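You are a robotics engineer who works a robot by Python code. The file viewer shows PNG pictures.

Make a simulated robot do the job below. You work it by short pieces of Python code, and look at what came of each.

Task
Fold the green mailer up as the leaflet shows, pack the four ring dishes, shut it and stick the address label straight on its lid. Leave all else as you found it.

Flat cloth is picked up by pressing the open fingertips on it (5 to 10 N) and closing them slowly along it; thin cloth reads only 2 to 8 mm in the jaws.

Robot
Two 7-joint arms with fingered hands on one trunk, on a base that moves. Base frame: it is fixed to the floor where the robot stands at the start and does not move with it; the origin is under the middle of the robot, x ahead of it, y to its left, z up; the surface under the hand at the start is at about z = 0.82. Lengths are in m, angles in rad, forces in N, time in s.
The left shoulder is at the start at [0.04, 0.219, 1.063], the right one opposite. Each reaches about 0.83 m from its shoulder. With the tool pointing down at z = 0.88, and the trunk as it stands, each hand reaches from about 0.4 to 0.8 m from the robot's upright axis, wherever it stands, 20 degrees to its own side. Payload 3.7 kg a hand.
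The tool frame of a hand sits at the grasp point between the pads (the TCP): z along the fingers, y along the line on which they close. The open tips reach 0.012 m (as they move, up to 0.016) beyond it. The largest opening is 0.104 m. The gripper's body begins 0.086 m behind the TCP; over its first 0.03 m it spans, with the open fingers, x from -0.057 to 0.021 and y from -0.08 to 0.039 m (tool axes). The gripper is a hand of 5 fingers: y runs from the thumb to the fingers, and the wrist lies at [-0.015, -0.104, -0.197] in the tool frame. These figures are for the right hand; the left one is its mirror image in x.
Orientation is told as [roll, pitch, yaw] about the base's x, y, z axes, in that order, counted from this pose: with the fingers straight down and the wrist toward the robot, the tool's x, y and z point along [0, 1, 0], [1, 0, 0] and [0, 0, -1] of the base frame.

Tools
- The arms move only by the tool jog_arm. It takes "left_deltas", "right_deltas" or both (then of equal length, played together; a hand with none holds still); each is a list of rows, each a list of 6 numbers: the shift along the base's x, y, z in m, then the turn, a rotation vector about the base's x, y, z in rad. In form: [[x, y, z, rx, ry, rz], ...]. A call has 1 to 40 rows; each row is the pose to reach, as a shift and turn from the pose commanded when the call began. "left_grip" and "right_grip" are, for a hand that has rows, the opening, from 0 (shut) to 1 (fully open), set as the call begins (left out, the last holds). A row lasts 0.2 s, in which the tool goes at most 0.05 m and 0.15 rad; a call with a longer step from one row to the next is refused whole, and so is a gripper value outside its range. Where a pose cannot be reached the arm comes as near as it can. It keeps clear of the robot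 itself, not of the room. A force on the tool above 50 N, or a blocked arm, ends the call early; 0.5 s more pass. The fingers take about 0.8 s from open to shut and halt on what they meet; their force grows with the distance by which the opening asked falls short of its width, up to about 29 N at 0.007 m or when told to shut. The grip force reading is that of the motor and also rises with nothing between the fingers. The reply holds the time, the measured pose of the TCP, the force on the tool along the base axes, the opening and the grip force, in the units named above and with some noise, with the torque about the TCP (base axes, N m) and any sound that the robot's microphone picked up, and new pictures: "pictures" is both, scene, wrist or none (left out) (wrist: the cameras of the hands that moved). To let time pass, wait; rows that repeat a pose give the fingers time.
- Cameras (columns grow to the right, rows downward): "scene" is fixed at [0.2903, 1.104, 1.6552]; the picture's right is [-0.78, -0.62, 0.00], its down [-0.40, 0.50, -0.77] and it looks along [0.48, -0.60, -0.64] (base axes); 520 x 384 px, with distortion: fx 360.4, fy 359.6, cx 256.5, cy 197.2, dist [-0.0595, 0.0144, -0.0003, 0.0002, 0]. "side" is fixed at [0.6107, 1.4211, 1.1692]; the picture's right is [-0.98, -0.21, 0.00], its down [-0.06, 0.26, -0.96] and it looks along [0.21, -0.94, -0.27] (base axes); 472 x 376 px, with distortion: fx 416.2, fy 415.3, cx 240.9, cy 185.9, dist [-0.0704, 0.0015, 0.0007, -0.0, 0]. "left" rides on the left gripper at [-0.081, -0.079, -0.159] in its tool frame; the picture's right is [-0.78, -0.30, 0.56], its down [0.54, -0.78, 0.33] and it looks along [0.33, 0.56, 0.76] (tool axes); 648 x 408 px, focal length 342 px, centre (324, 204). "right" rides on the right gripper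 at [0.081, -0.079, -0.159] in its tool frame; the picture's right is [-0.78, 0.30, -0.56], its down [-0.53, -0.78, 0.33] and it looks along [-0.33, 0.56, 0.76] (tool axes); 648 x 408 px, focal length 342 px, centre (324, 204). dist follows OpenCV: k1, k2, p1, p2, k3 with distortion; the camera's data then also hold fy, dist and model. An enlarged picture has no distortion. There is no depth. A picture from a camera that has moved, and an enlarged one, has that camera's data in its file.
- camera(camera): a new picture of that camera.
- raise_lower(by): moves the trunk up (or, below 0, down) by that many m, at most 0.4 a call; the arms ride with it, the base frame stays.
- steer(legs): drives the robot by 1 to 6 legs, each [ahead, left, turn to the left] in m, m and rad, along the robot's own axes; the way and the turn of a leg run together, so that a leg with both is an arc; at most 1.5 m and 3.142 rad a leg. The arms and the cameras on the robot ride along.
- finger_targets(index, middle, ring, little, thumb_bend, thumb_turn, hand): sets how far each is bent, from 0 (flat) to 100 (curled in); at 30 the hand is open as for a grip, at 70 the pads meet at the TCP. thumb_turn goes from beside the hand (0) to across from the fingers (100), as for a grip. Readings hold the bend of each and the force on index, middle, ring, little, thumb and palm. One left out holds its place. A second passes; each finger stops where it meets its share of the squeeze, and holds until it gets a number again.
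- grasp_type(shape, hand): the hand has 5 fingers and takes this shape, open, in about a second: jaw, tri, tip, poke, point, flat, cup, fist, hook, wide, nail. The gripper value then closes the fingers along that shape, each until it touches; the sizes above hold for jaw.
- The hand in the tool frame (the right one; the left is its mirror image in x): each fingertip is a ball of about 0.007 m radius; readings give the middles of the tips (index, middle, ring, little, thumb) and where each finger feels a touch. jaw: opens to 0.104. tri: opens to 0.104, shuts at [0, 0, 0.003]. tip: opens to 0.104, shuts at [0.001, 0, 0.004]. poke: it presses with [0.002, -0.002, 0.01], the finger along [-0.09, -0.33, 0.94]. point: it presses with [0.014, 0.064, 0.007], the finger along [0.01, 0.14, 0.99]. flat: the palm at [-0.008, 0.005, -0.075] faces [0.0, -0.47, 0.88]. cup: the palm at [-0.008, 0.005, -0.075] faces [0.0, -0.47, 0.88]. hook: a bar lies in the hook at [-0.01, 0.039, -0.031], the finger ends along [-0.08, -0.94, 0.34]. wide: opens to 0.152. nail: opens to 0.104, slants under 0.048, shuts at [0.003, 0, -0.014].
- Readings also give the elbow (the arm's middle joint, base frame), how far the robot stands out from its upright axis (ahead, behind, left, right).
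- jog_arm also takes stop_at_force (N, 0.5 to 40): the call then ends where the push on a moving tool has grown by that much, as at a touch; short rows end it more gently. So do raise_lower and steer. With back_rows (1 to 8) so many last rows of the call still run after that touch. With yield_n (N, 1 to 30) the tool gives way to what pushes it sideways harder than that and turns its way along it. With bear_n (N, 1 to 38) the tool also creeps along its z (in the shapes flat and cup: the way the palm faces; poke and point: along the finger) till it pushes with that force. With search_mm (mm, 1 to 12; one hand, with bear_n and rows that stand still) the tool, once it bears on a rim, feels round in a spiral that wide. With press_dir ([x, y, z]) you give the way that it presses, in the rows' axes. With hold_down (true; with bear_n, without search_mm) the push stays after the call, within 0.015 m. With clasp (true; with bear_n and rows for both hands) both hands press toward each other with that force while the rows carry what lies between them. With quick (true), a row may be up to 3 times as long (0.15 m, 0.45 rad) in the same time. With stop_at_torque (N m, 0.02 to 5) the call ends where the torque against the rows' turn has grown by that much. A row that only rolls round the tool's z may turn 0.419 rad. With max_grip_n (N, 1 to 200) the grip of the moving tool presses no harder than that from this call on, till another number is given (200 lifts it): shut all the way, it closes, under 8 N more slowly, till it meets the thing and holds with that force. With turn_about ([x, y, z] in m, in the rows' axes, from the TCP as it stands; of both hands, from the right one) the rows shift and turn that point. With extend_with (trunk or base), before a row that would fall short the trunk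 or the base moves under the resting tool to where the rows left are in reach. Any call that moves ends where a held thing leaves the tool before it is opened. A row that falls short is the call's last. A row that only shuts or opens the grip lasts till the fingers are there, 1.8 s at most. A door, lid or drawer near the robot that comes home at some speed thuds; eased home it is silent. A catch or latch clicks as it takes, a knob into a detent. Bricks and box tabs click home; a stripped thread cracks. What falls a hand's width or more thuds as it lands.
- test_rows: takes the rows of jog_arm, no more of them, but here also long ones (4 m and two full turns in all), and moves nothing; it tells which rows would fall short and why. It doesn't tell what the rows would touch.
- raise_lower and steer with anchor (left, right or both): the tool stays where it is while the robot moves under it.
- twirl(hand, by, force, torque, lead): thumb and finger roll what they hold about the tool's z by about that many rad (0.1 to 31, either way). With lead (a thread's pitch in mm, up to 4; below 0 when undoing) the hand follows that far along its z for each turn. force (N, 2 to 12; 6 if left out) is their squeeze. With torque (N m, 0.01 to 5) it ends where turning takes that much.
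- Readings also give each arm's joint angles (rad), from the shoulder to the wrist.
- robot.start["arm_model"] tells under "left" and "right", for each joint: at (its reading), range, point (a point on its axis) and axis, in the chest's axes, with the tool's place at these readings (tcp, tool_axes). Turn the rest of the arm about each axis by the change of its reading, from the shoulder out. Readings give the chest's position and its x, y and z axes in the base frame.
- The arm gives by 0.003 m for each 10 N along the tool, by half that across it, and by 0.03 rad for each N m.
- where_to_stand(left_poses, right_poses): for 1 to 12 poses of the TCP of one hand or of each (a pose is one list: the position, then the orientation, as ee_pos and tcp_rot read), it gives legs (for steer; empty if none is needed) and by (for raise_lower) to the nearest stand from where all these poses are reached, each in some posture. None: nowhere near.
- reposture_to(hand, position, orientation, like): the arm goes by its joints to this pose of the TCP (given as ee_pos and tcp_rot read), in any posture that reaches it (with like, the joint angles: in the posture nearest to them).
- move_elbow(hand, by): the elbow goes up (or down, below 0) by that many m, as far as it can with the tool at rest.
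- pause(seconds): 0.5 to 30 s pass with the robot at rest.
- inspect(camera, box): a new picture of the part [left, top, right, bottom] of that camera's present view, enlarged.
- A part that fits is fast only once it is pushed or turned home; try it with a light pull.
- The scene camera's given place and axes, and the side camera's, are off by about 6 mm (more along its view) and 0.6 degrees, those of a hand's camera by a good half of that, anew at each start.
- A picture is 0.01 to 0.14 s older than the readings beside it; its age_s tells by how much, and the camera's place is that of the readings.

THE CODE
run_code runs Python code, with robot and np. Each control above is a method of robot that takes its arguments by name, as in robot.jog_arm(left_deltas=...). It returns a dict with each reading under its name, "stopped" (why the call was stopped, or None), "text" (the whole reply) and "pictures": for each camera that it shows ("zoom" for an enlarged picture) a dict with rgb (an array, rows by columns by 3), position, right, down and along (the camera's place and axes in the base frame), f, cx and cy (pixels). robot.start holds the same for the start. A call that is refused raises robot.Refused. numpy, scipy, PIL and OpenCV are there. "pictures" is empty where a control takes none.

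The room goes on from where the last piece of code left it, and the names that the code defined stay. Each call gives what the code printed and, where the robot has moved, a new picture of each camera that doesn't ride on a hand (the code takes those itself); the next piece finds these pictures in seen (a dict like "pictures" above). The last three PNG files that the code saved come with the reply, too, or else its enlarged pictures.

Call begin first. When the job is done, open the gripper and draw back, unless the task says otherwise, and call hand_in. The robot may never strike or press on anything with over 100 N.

Request:
begin()

```text
The code runs in /workdir/runs/start0.
t: 0.0
left_ee_pos: [0.462, 0.1478, 1.0937]
left_tcp_rot: [-0.001, 0.002, -0.002]
left_contact_force: [0.9, 0.6, 0.3]
left_torque: [-0.01, 0.0, -0.02]
left_gripper_width: 0.1037
left_gripper_force: 0.0
left_shape: jaw
left_bend: [30.0, 30.0, 30.0, 30.0, 30.0, 97.0]
left_finger forces: [0.0, 0.0, 0.1, 0.0, 0.0, 0.0]
left_fingertips: [[-0.0066, 0.0581, 0.0034], [0.0114, 0.0587, 0.0038], [0.0275, 0.0596, -0.0006], [0.0423, 0.0567, -0.0189], [0.0006, -0.0589, 0.0019]]
left_joint angles: [1.688, 0.606, -0.895, 1.881, 1.234, -2.012, 1.052]
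left_elbow: [0.3048, 0.3891, 1.1075]
right_ee_pos: [0.5083, -0.3194, 1.0919]
right_tcp_rot: [0.0, 0.002, 0.0]
right_contact_force: [0.2, -0.1, -0.1]
right_torque: [0.01, 0.01, -0.02]
right_gripper_width: 0.1035
right_gripper_force: 0.0
right_shape: jaw
right_bend: [30.0, 30.0, 30.0, 30.0, 30.0, 97.0]
right_finger forces: [0.1, 0.0, 0.0, 0.0, 0.1, 0.0]
right_fingertips: [[0.0062, 0.0573, 0.003], [-0.0109, 0.0597, 0.0048], [-0.0281, 0.0593, 0.0001], [-0.0423, 0.0559, -0.0191], [0.0003, -0.0592, 0.0021]]
right_joint angles: [1.583, 0.916, -0.777, 1.653, -1.93, 1.848, -2.608]
right_elbow: [0.2447, -0.4632, 1.0822]
trunk travel left (down, up): [-0.3, 0.171]
robot x, y, heading: [-0.0018, -0.0012, 0.005]
stands out: [0.585, 0.398, 0.462, 0.541]
chest position: [0.0022, 0.0001, 1.063]
chest axes: [[1.0, 0.0, -0.0018], [0.0, 1.0, 0.0007], [0.0018, -0.0007, 1.0]]
at 0 s; pictures: scene, side
```

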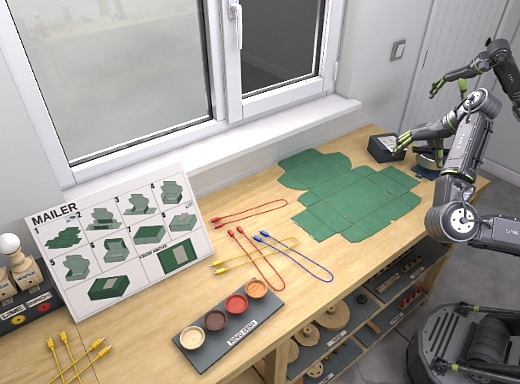

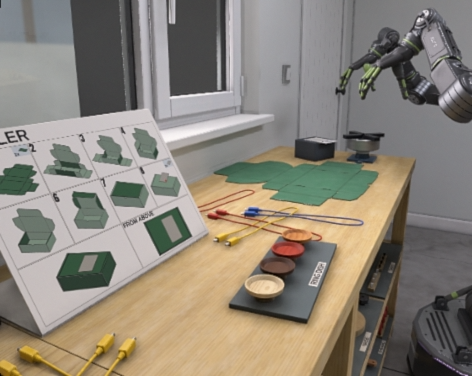

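```python
import os, json
from PIL import Image
print(robot.start.keys())
def save(p,name):
    Image.fromarray(np.asarray(p['rgb']).astype(np.uint8)).save(name)
r=robot.inspect(camera='scene',box=[20,165,220,325]); print(r['text']); save(r['pictures']['zoom'],'leaf.png')
r=robot.inspect(camera='scene',box=[260,115,460,265]); save(r['pictures']['zoom'],'mailer.png')
r=robot.inspect(camera='side',box=[0,105,215,335]); save(r['pictures']['zoom'],'leaf2.png')
print({k:(v.shape if k=='rgb' else v) for k,v in r['pictures']['zoom'].items()})
```

```text
dict_keys(['stopped', 'text', 't', 'left_ee_pos', 'left_tcp_rot', 'left_contact_force', 'left_torque', 'left_gripper_width', 'left_gripper_force', 'left_shape', 'left_bend', 'left_finger forces', 'left_fingertips', 'left_joint angles', 'left_elbow', 'right_ee_pos', 'right_tcp_rot', 'right_contact_force', 'right_torque', 'right_gripper_width', 'right_gripper_force', 'right_shape', 'right_bend', 'right_finger forces', 'right_fingertips', 'right_joint angles', 'right_elbow', 'trunk travel left (down, up)', 'robot x, y, heading', 'stands out', 'chest position', 'chest axes', 'pictures', 'arm_model'])
2.33 times; it has an f, cx and cy of its own
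{'position': array([0.6107, 1.4211, 1.1692]), 'right': array([-0.9767, -0.2147,  0.    ]), 'down': array([-0.0576,  0.2621, -0.9633]), 'along': array([ 0.2068, -0.9408, -0.2684]), 'f': 658.0, 'cx': 396.6, 'cy': 131.9, 'age_s': 0.123, 'rgb': (376, 472, 3)}
at 0 s; pictures: leaf.png, mailer.png, leaf2.png
```

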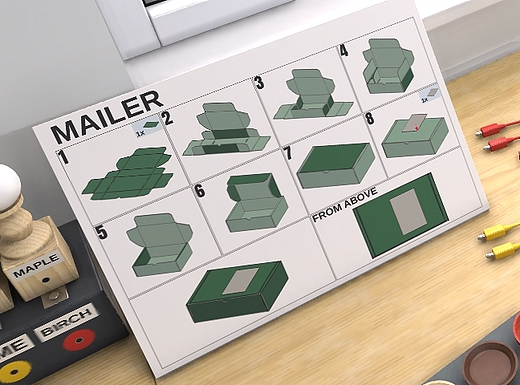

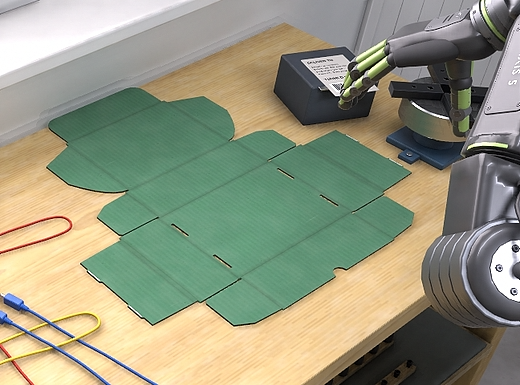

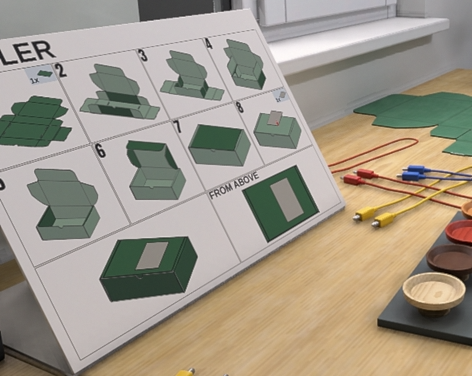

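```python
def zoom(cam,box,name=None):
    r=robot.inspect(camera=cam,box=box); p=r['pictures']['zoom']
    if name: save(p,name)
    return p
def montage(ps,name,cols=2,scale=1):
    ims=[np.asarray(p['rgb'] if isinstance(p,dict) else p).astype(np.uint8) for p in ps]
    h=max(i.shape[0] for i in ims); w=max(i.shape[1] for i in ims)
    rows=(len(ims)+cols-1)//cols
    M=np.zeros((rows*h,cols*w,3),np.uint8)
    for k,i in enumerate(ims):
        M[(k//cols)*h:(k//cols)*h+i.shape[0],(k%cols)*w:(k%cols)*w+i.shape[1]]=i
    im=Image.fromarray(M)
    if scale!=1: im=im.resize((int(im.width*scale),int(im.height*scale)),Image.LANCZOS)
    im.save(name)
ps=[zoom('scene',b) for b in ([35,205,125,265],[110,175,200,240],[45,240,135,305],[120,210,210,275])]
montage(ps,'m1.png',scale=1.5)
ps=[zoom('scene',b) for b in ([75,260,155,320],[145,235,215,290])]
montage(ps,'m2.png',scale=1.5)
```

```text
at 0 s; pictures: m1.png, m2.png
```

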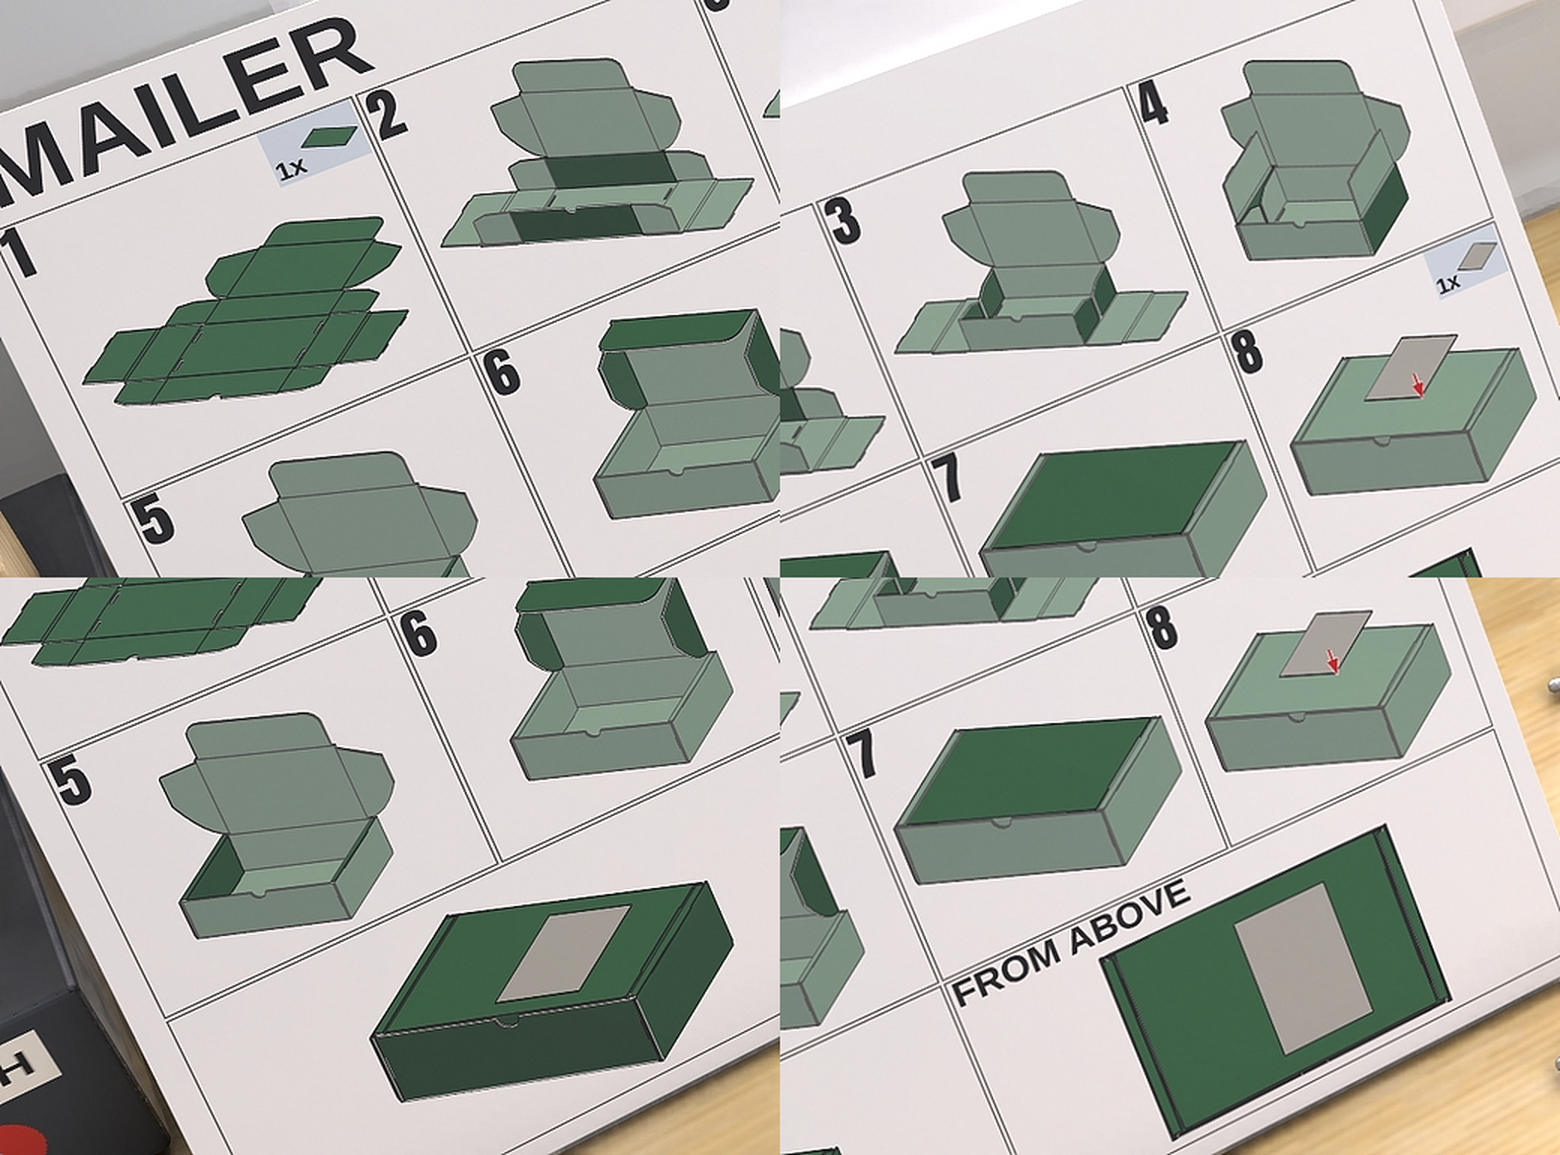

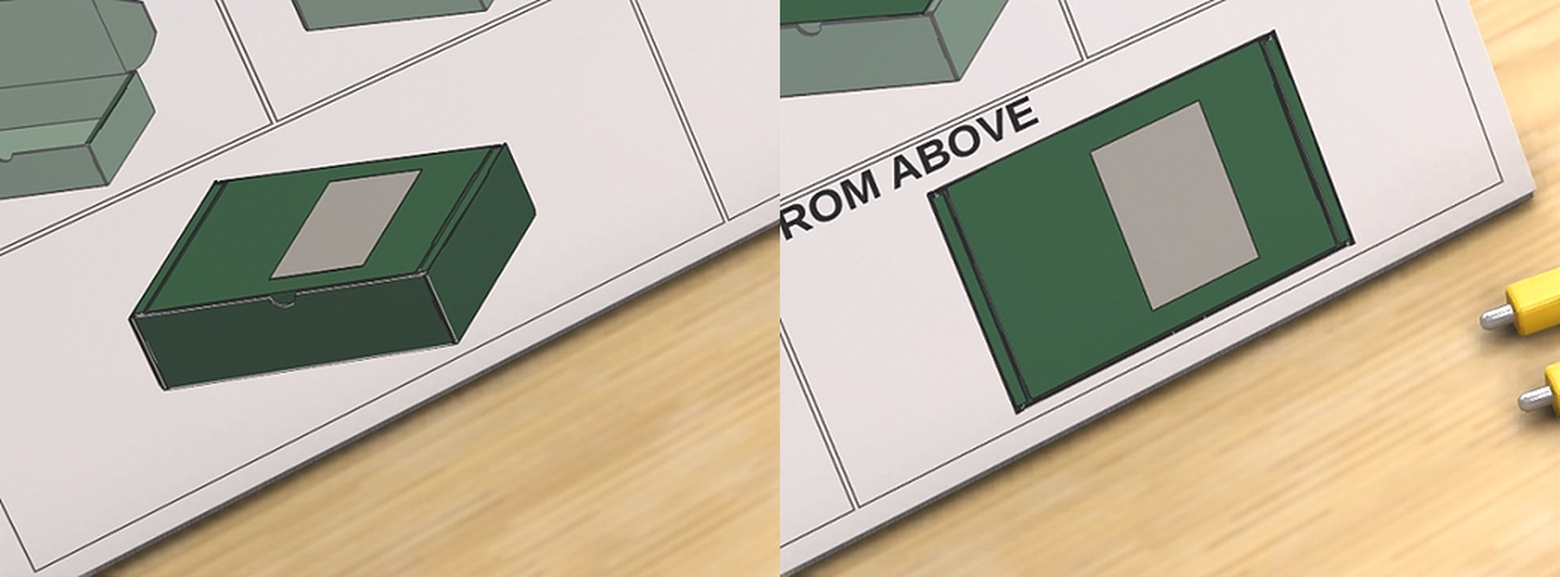

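```python
pl=robot.camera(camera='left'); pr=robot.camera(camera='right')
print(pl['text'])
pl=pl['pictures']['left']; pr=pr['pictures']['right']
print({k:(v.shape if k=='rgb' else v) for k,v in pl.items()})
print({k:(v.shape if k=='rgb' else v) for k,v in pr.items()})
montage([pl,pr],'w.png',scale=1.3)
ps=[zoom('scene',[355,115,445,185]),zoom('side',[285,115,395,185]),zoom('scene',[165,265,295,375]),zoom('side',[220,220,345,330])]
montage(ps,'m1.png',scale=1.5)
print(json.dumps(robot.start['arm_model'],default=lambda o:np.asarray(o).tolist()))
print({k:(v.shape if k=='rgb' else v) for k,v in robot.start['pictures']['scene'].items()})
```

```text
taken
{'position': array([0.3812, 0.0672, 1.2523]), 'right': array([-0.2971, -0.7758, -0.5566]), 'down': array([-0.7771,  0.5353, -0.3312]), 'along': array([ 0.555 ,  0.3341, -0.7619]), 'f': 341.7, 'cx': 324.0, 'cy': 204.0, 'age_s': 0.026, 'rgb': (408, 648, 3)}
{'position': array([ 0.4302, -0.2381,  1.2508]), 'right': array([ 0.2958, -0.7757,  0.5574]), 'down': array([-0.7767, -0.535 , -0.3324]), 'along': array([ 0.5561, -0.3347, -0.7608]), 'f': 341.7, 'cx': 324.0, 'cy': 204.0, 'age_s': 0.033, 'rgb': (408, 648, 3)}
{"left": {"at": [1.68861, 0.60615, -0.89605, 1.88146, 1.23465, -2.01167, 1.05156], "range": [[-1.15192, 2.96706], [-0.40143, 2.56563], [-2.56563, 2.56563], [0.03491, 2.51327], [-2.86234, 2.86234], [-2.00713, 2.00713], [-3.00197, 3.00197]], "point": [[0.0381, 0.1513, 0.0006], [0.0381, 0.2199, 0.0005], [0.1157, 0.2741, 0.0098], [0.3042, 0.3878, 0.045], [0.3314, 0.3212, 0.1083], [0.3513, 0.1649, 0.2301], [0.3845, 0.1649, 0.1862]], "axis": [[0.0, -1.0, 0.0007], [-0.1193, 0.0007, 0.9929], [-0.816, -0.5697, -0.0977], [0.4465, -0.514, -0.7324], [-0.1, 0.7847, -0.6117], [-0.6921, -0.4966, -0.5239], [-0.6038, 0.0005, 0.7971]],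 "slides": [false, false, false, false, false, false, false], "tcp": [0.4562, 0.1498, 0.0331], "tool_axes": [[-0.0001, 1.0, -0.0007], [1.0, 0.0001, 0.0025], [0.0025, -0.0007, -1.0]]}, "right": {"at": [1.58389, 0.91682, -0.7772, 1.65283, -1.93103, 1.84813, -2.607], "range": [[-1.15192, 2.96706], [-0.40143, 2.56563], [-2.56563, 2.56563], [0.03491, 2.51327], [-2.86234, 2.86234], [-2.00713, 2.00713], [-3.00197, 3.00197]], "point": [[0.0381, -0.1499, 0.0008], [0.0381, -0.2184, 0.0008], [0.0959, -0.2939, 0.0017], [0.2419, -0.4616, 0.0183], [0.3013, -0.4307, 0.0869], [0.3997, -0.333, 0.2298], [0.4329, -0.3331, 0.1859]], "axis": [[0.0, -1.0, 0.0007], [0.0149, -0.0007, -0.9999], [0.6083, -0.7936, 0.0096], [-0.5761, -0.4332, 0.6931], [0.4942, 0.4908, 0.7176], [-0.4061, 0.8601, -0.3086], [0.604, -0.0008, -0.797]], "slides": [false, false, false, false, false, false, false], "tcp": [0.5046, -0.3182, 0.0328], "tool_axes": [[0.0, 1.0, -0.001], [1.0, 0.0, 0.0027], [0.0027, -0.001, -1.0]]}}
{'position': array([0.2903, 1.104 , 1.6552]), 'right': array([-0.7824, -0.6228,  0.    ]), 'down': array([-0.3958,  0.4972, -0.7721]), 'along': array([ 0.4809, -0.6041, -0.6355]), 'f': 360.4, 'cx': 256.5, 'cy': 197.2, 'fy': 359.6, 'dist': array([-0.0595,  0.0144, -0.0003,  0.0002,  0.    ]), 'model': 'radial', 'age_s': 0.067, 'rgb': (384, 520, 3)}
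at 0 s; pictures: w.png, m1.png
```

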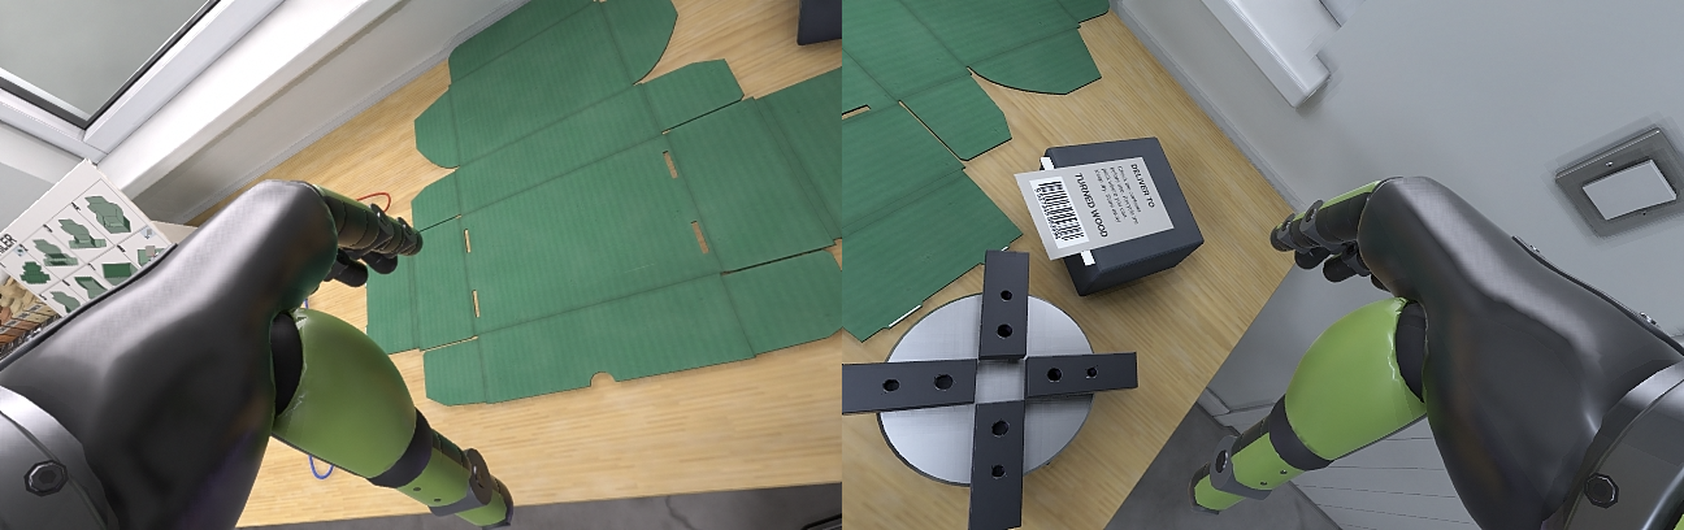

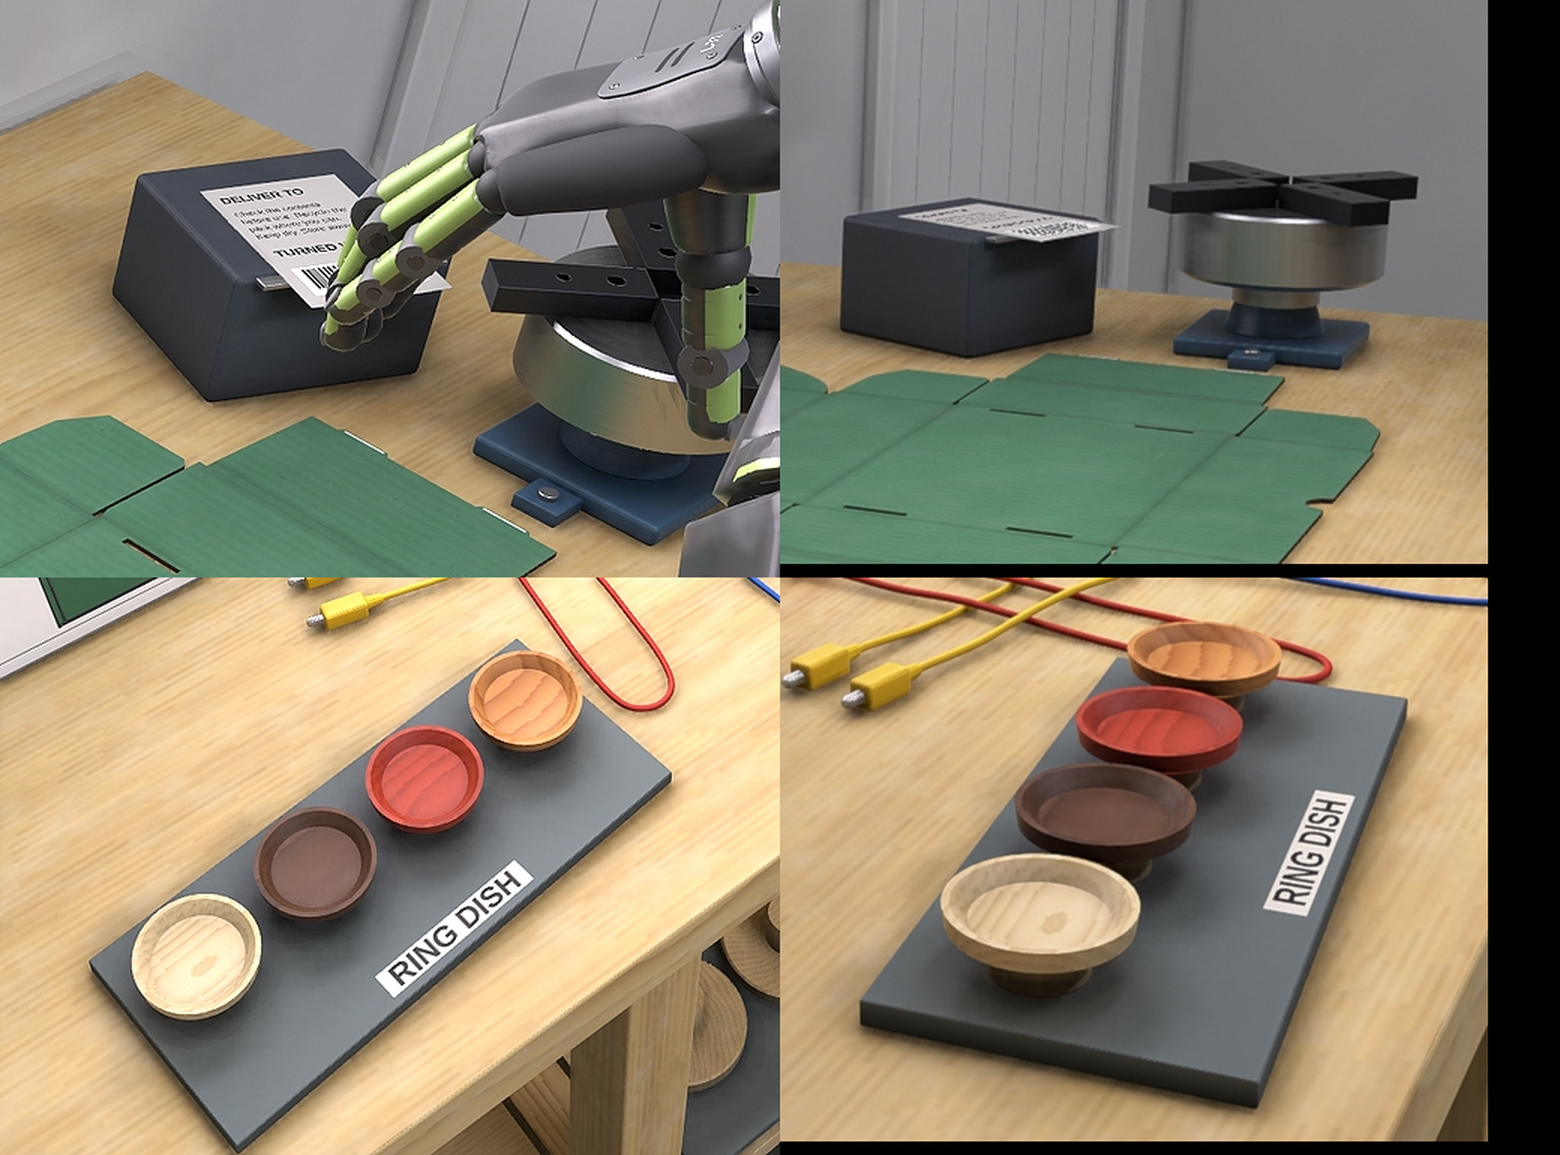

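```python
import cv2
from scipy.spatial.transform import Rotation as Rot
def proj(p,P):
    P=np.asarray(P,float); d=P-np.asarray(p['position'])
    z=d@np.asarray(p['along']); x=d@np.asarray(p['right'])/z; y=d@np.asarray(p['down'])/z
    if 'dist' in p and p['dist'] is not None:
        k1,k2,p1,p2,k3=p['dist']; r2=x*x+y*y; k=1+k1*r2+k2*r2**2+k3*r2**3
        x,y=x*k+2*p1*x*y+p2*(r2+2*x*x), y*k+p1*(r2+2*y*y)+2*p2*x*y
    return np.stack([p['f']*x+p['cx'],p.get('fy',p['f'])*y+p['cy']],-1)
def ray(p,u,v):
    x=(u-p['cx'])/p['f']; y=(v-p['cy'])/p.get('fy',p['f'])
    if 'dist' in p and p['dist'] is not None:
        x,y=cv2.undistortPoints(np.array([[[x,y]]],float),np.eye(3),np.asarray(p['dist'],float))[0,0]
    d=x*np.asarray(p['right'])+y*np.asarray(p['down'])+np.asarray(p['along'])
    return np.asarray(p['position'],float),d/np.linalg.norm(d)
def onz(p,u,v,z):
    o,d=ray(p,u,v); return o+d*(z-o[2])/d[2]
def tri(obs):
    A=np.zeros((3,3)); b=np.zeros(3)
    for p,u,v in obs:
        o,d=ray(p,u,v); M=np.eye(3)-np.outer(d,d); A+=M; b+=M@o
    X=np.linalg.solve(A,b)
    return X,[np.round(proj(p,X)-[u,v],1) for p,u,v in obs]
def ortho(p,xr,yr,z,res=0.0006,grid=0.05):
    # image up = +x, left = +y
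    xs=np.arange(xr[1],xr[0],-res); ys=np.arange(yr[1],yr[0],-res)
    X,Y=np.meshgrid(xs,ys,indexing='ij'); P=np.stack([X,Y,np.full_like(X,z)],-1)
    uv=proj(p,P).astype(np.float32)
    im=cv2.remap(np.asarray(p['rgb']).astype(np.uint8),uv[...,0],uv[...,1],cv2.INTER_CUBIC)
    im=np.ascontiguousarray(im)
    if grid:
        ov=im.copy()
        for x in np.arange(np.ceil(xr[0]/grid)*grid,xr[1],grid):
            r=int(round((xr[1]-x)/res)); cv2.line(ov,(0,r),(im.shape[1],r),(255,255,255),1); cv2.putText(im,'%.2f'%x,(2,r-2),0,0.4,(255,0,0),1);cv2.putText(ov,'%.2f'%x,(2,r-2),0,0.4,(255,0,0),1)
        for y in np.arange(np.ceil(yr[0]/grid)*grid,yr[1],grid):
            c=int(round((yr[1]-y)/res)); cv2.line(ov,(c,0),(c,im.shape[0]),(255,255,255),1); cv2.putText(im,'%.2f'%y,(c+2,12),0,0.4,(255,0,0),1);cv2.putText(ov,'%.2f'%y,(c+2,12),0,0.4,(255,0,0),1)
        im=cv2.addWeighted(im,0.7,ov,0.3,0)
    return im
zs=zoom('scene',[260,115,460,265])
Image.fromarray(ortho(zs,(0.33,0.95),(-0.45,0.35),0.82)).save('o1.png')
Image.fromarray(ortho(pl,(0.33,0.95),(-0.45,0.35),0.82)).save('o2.png')
Image.fromarray(ortho(robot.start['pictures']['scene'],(0.2,1.1),(-0.7,1.1),0.82,res=0.0012,grid=0.1)).save('o3.png')
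```

```text
at 0 s; pictures: o1.png, o2.png, o3.png
```

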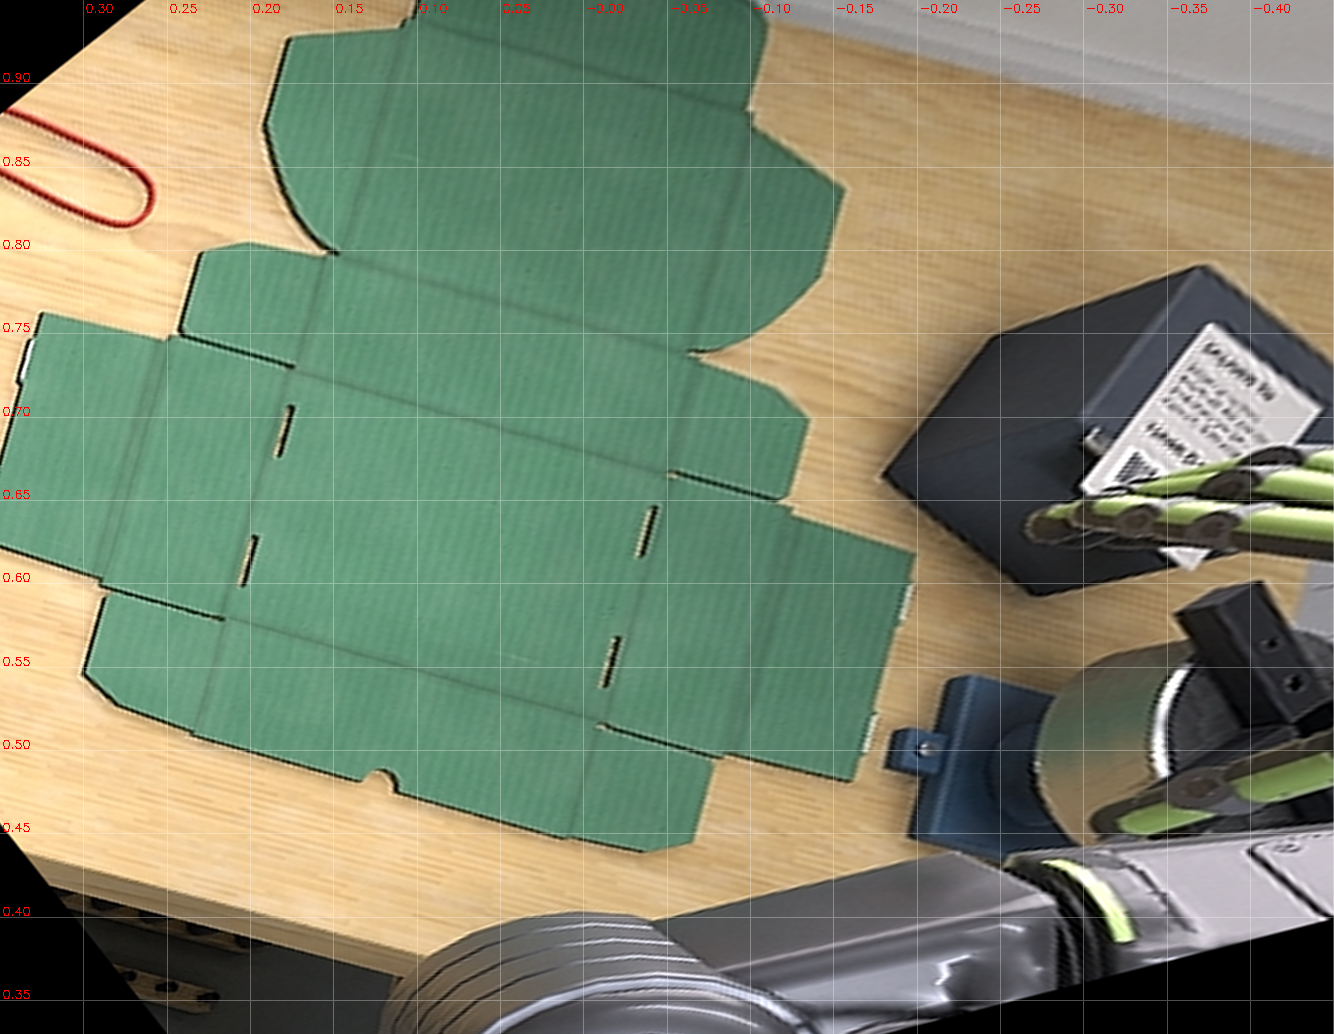

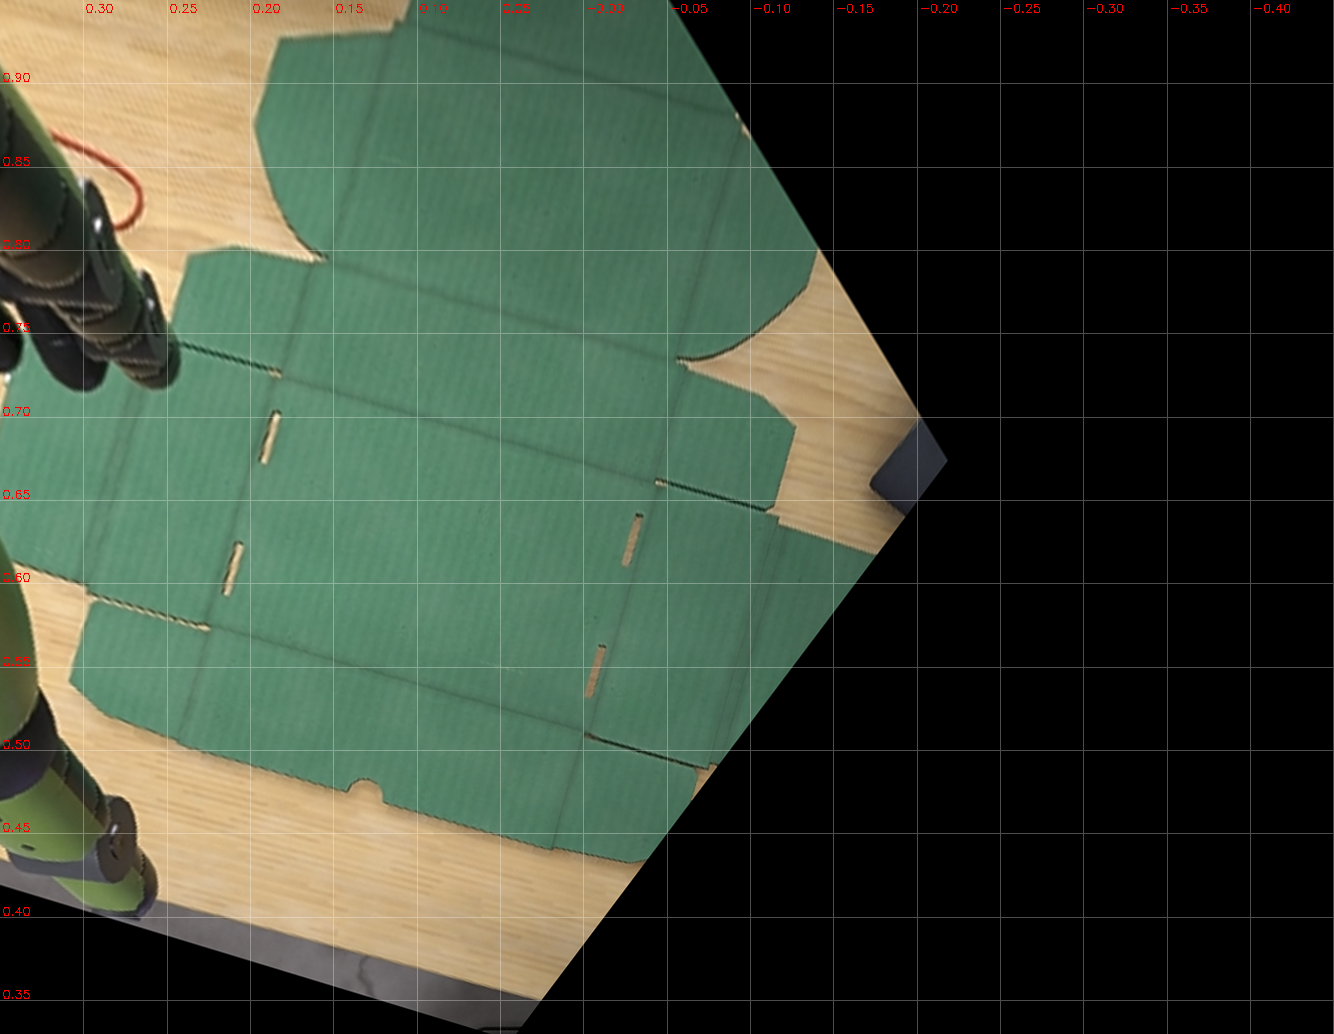

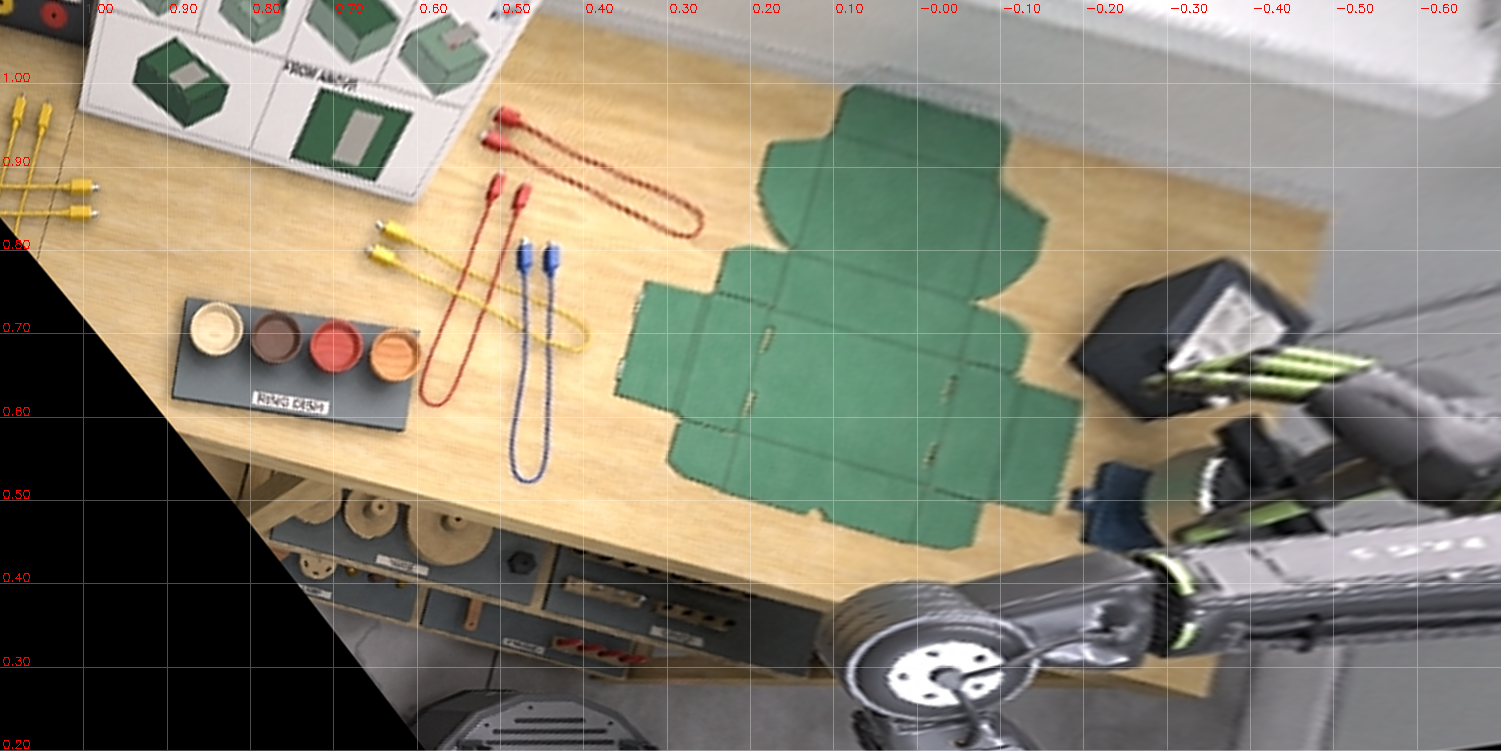

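```python
ps=[zoom('side',b) for b in ([205,140,283,202],[250,165,328,227],[305,155,383,217])]+[zoom('left',[300,240,500,340])]
montage(ps,'m1.png',scale=1.6)
ps=[zoom('scene',b) for b in ([270,135,356,199],[285,190,371,254],[340,185,426,249],[345,150,431,214])]
montage(ps,'m2.png',scale=1.6)
```

```text
at 0 s; pictures: m2.png
```

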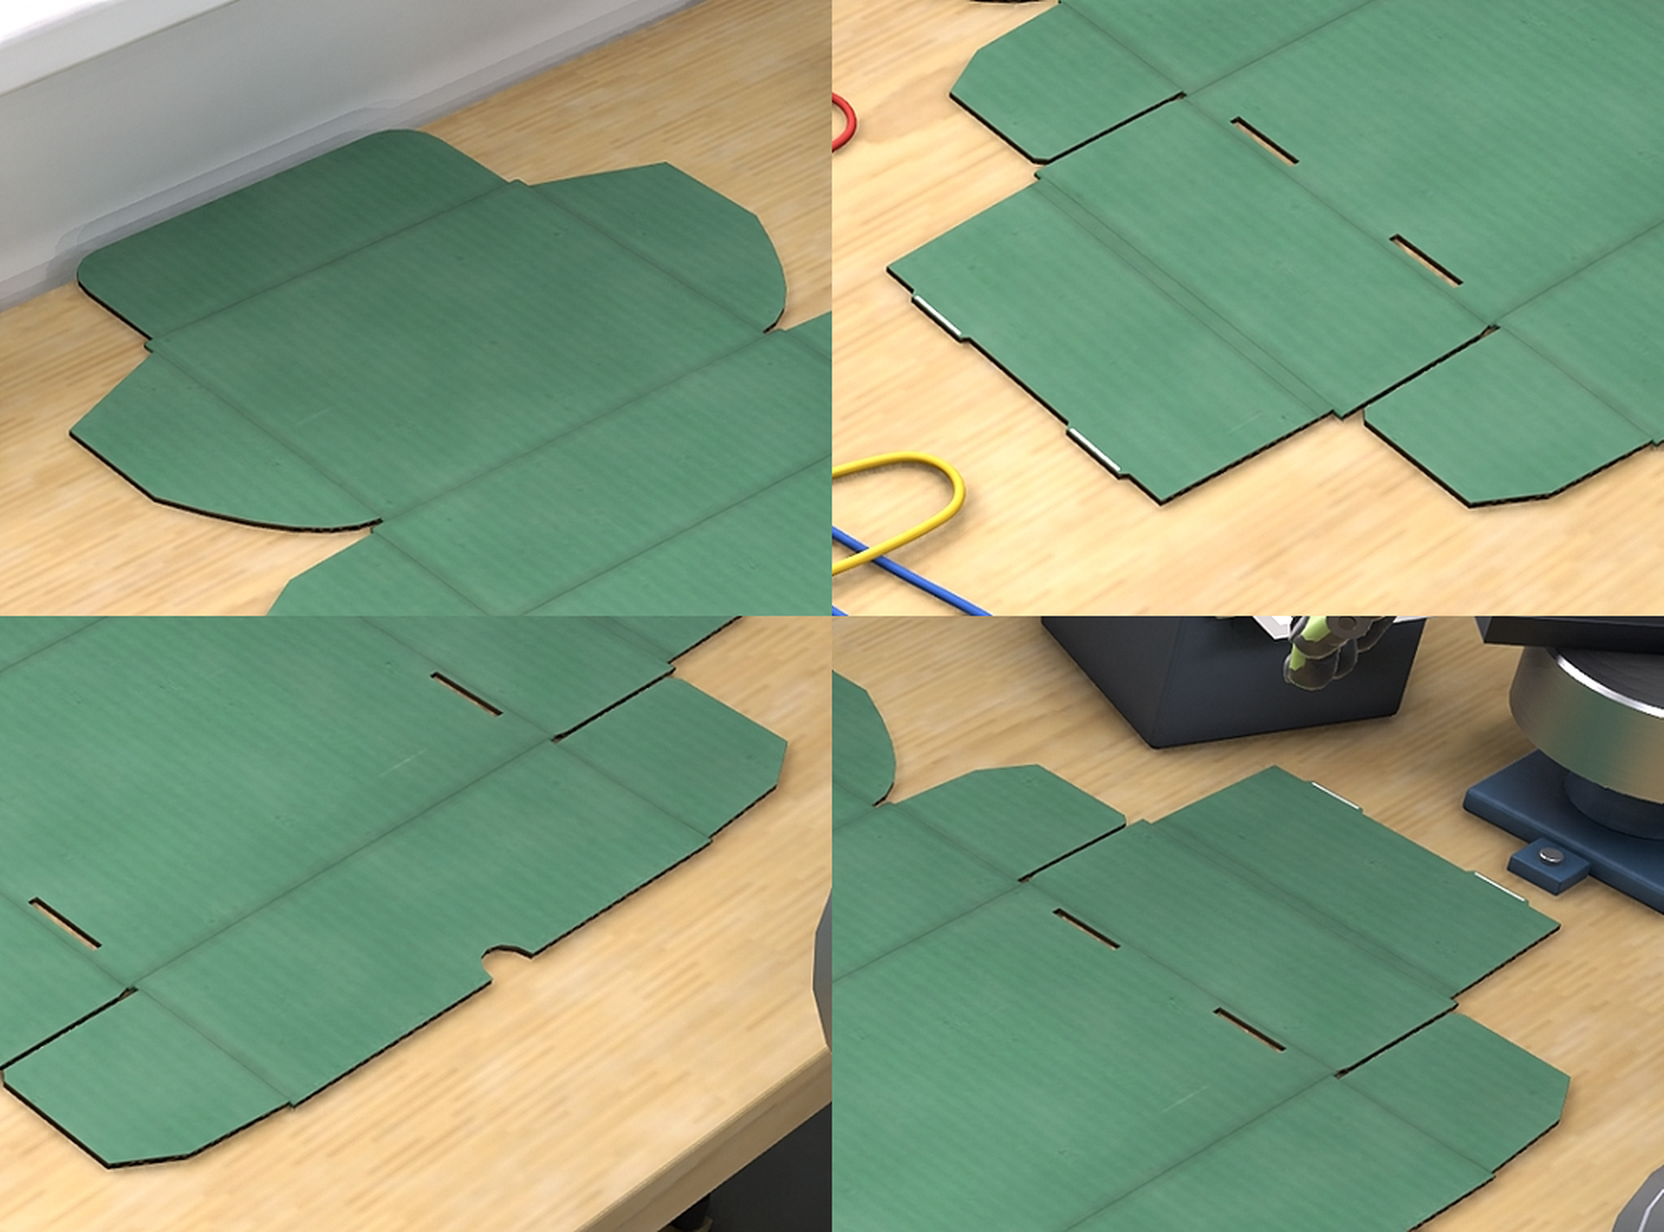

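View /workdir/runs/start0/m1.png

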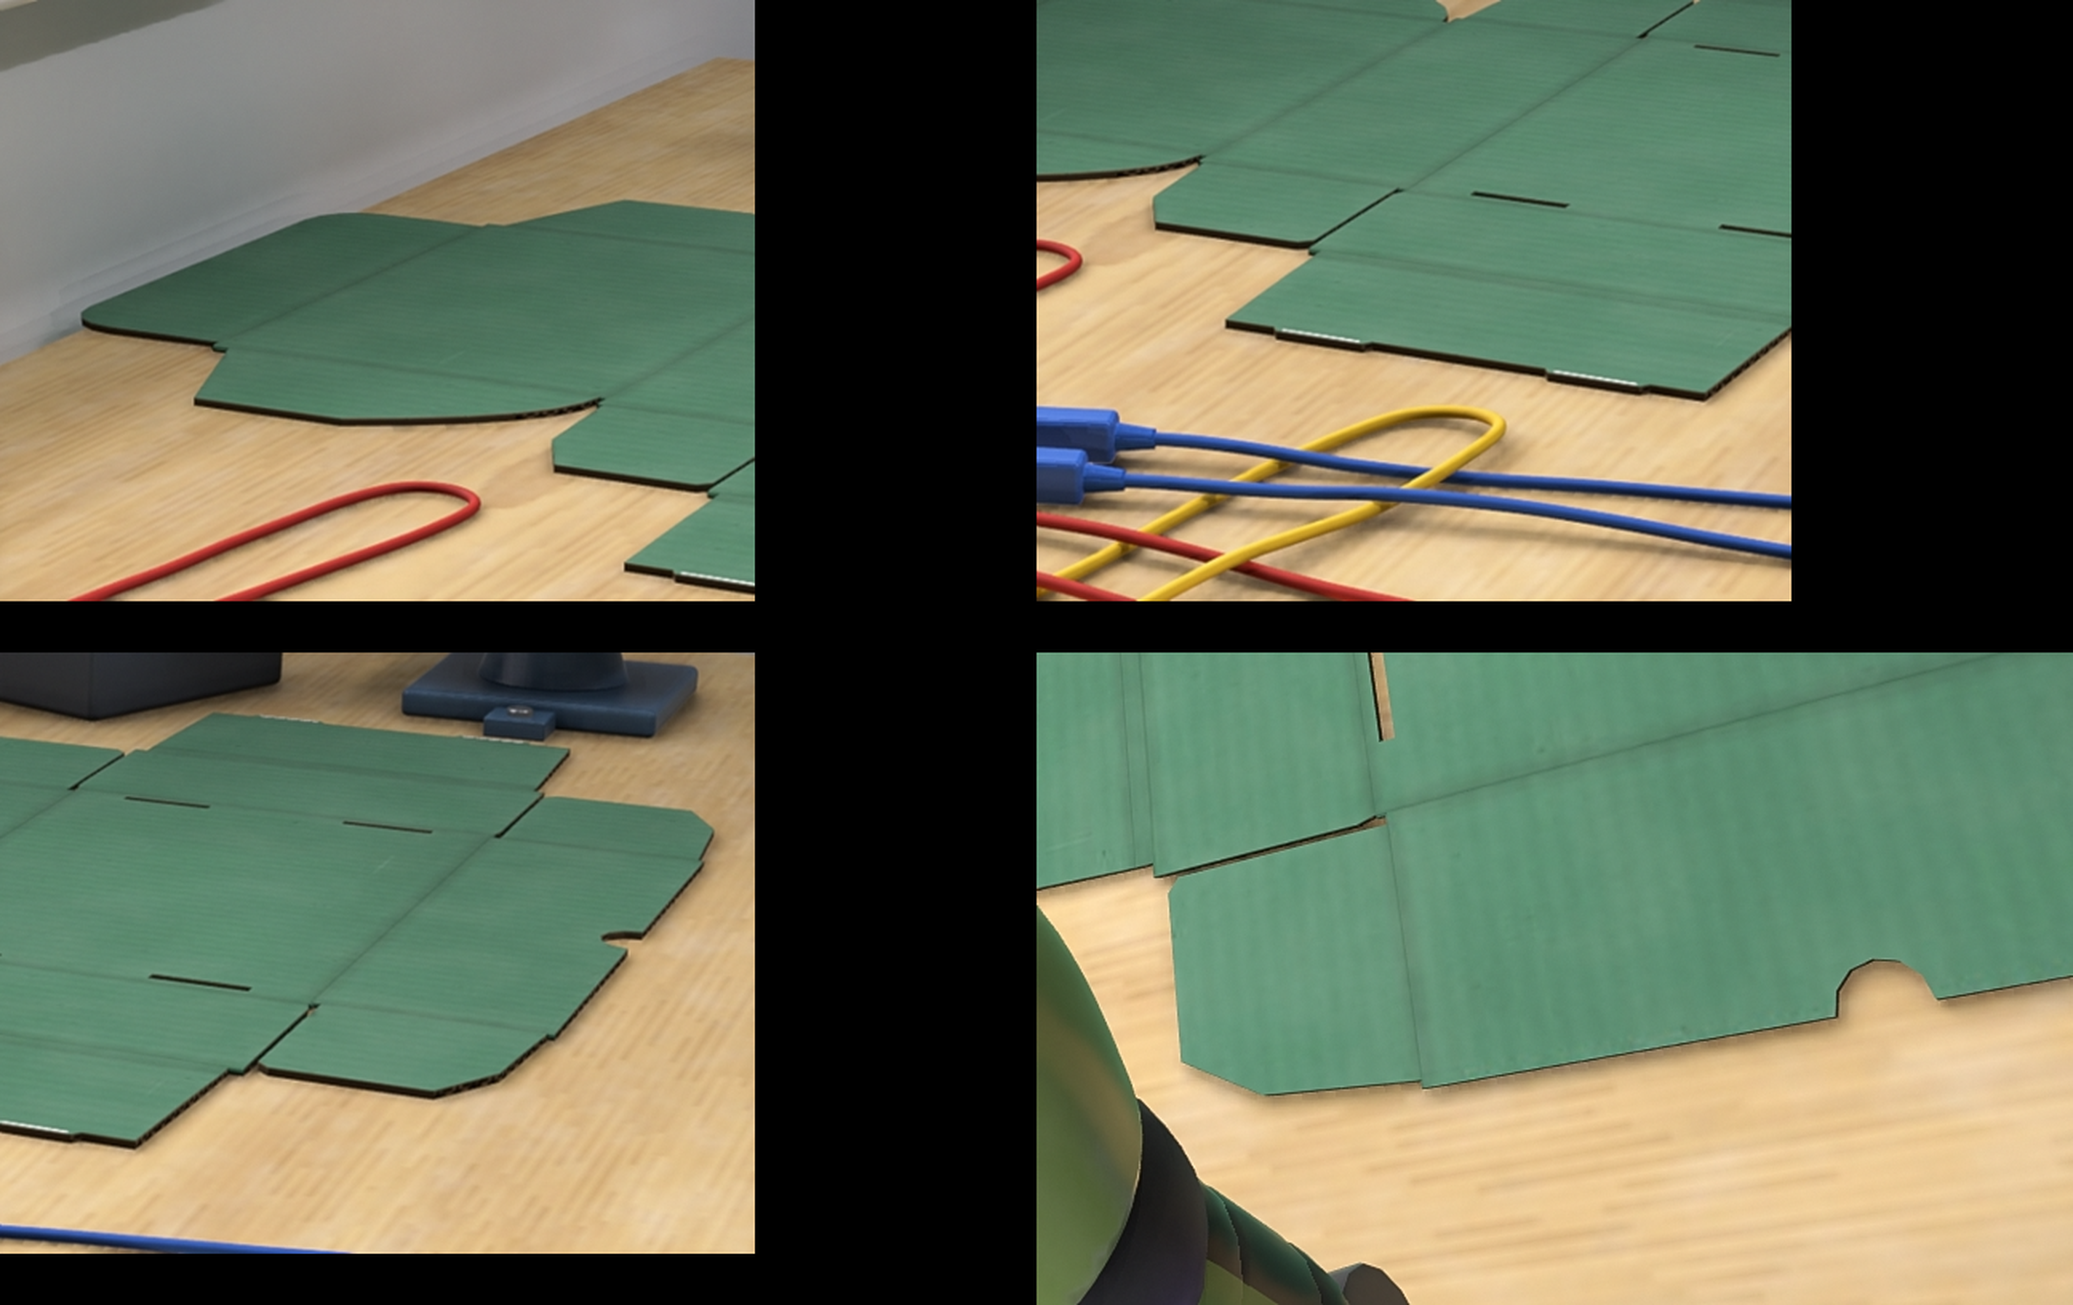

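```python
R0=np.array([[0,1,0],[1,0,0],[0,0,-1.]]).T
def rpy2R(rpy): return Rot.from_euler('xyz',rpy).as_matrix()@R0
def R2rpy(R): return Rot.from_matrix(R@R0.T).as_euler('xyz')
S={}
def upd(r):
    for k,v in r.items():
        if k not in('pictures',): S[k]=v
    return r
upd(robot.start)
def pose(h): return np.array(S[h+'_ee_pos'],float), rpy2R(S[h+'_tcp_rot'])
r=upd(robot.grasp_type(shape='nail',hand='right')); print(r['text'])
ps=[zoom('scene',[340,230,520,384]),zoom('side',[320,20,420,100])]
montage(ps,'a1.png',scale=1.4)
```

```text
t: 0.9
left_ee_pos: [0.4624, 0.1478, 1.0938]
left_tcp_rot: [0.001, 0.002, -0.002]
left_contact_force: [0.3, 0.2, -0.3]
left_torque: [0.03, 0.01, -0.03]
left_gripper_width: 0.1037
left_gripper_force: 0.1
left_shape: jaw
left_bend: [30.0, 30.0, 30.0, 30.0, 30.0, 97.0]
left_finger forces: [0.0, 0.0, 0.0, 0.0, 0.0, 0.0]
left_fingertips: [[-0.0066, 0.0581, 0.0034], [0.0114, 0.0587, 0.0038], [0.0275, 0.0596, -0.0006], [0.0423, 0.0567, -0.0189], [0.0006, -0.0589, 0.0019]]
left_joint angles: [1.689, 0.606, -0.897, 1.878, 1.234, -2.012, 1.049]
left_elbow: [0.3048, 0.3891, 1.1075]
right_ee_pos: [0.5079, -0.3191, 1.0922]
right_tcp_rot: [0.001, 0.002, 0.0]
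right_contact_force: [0.1, 0.6, -0.3]
right_torque: [-0.01, -0.01, -0.01]
right_gripper_width: 0.1034
right_gripper_force: 0.0
right_shape: nail
right_bend: [31.0, 90.0, 92.0, 92.0, 30.0, 97.0]
right_finger forces: [0.0, 0.1, 0.1, 0.0, 0.1, 0.1]
right_fingertips: [[0.0012, 0.0577, 0.0036], [-0.0087, -0.0041, -0.0421], [-0.0253, -0.0085, -0.0498], [-0.0357, -0.01, -0.0548], [0.0003, -0.0592, 0.0021]]
right_joint angles: [1.585, 0.916, -0.777, 1.653, -1.93, 1.85, -2.606]
right_elbow: [0.2447, -0.4632, 1.0822]
trunk travel left (down, up): [-0.3, 0.171]
robot x, y, heading: [-0.0018, -0.0012, 0.005]
stands out: [0.575, 0.398, 0.462, 0.541]
chest position: [0.0021, 0.0001, 1.063]
chest axes: [[1.0, 0.0, -0.0018], [0.0, 1.0, 0.0007], [0.0018, -0.0007, 1.0]]
at 1 s; pictures: scene, side, a1.png
```

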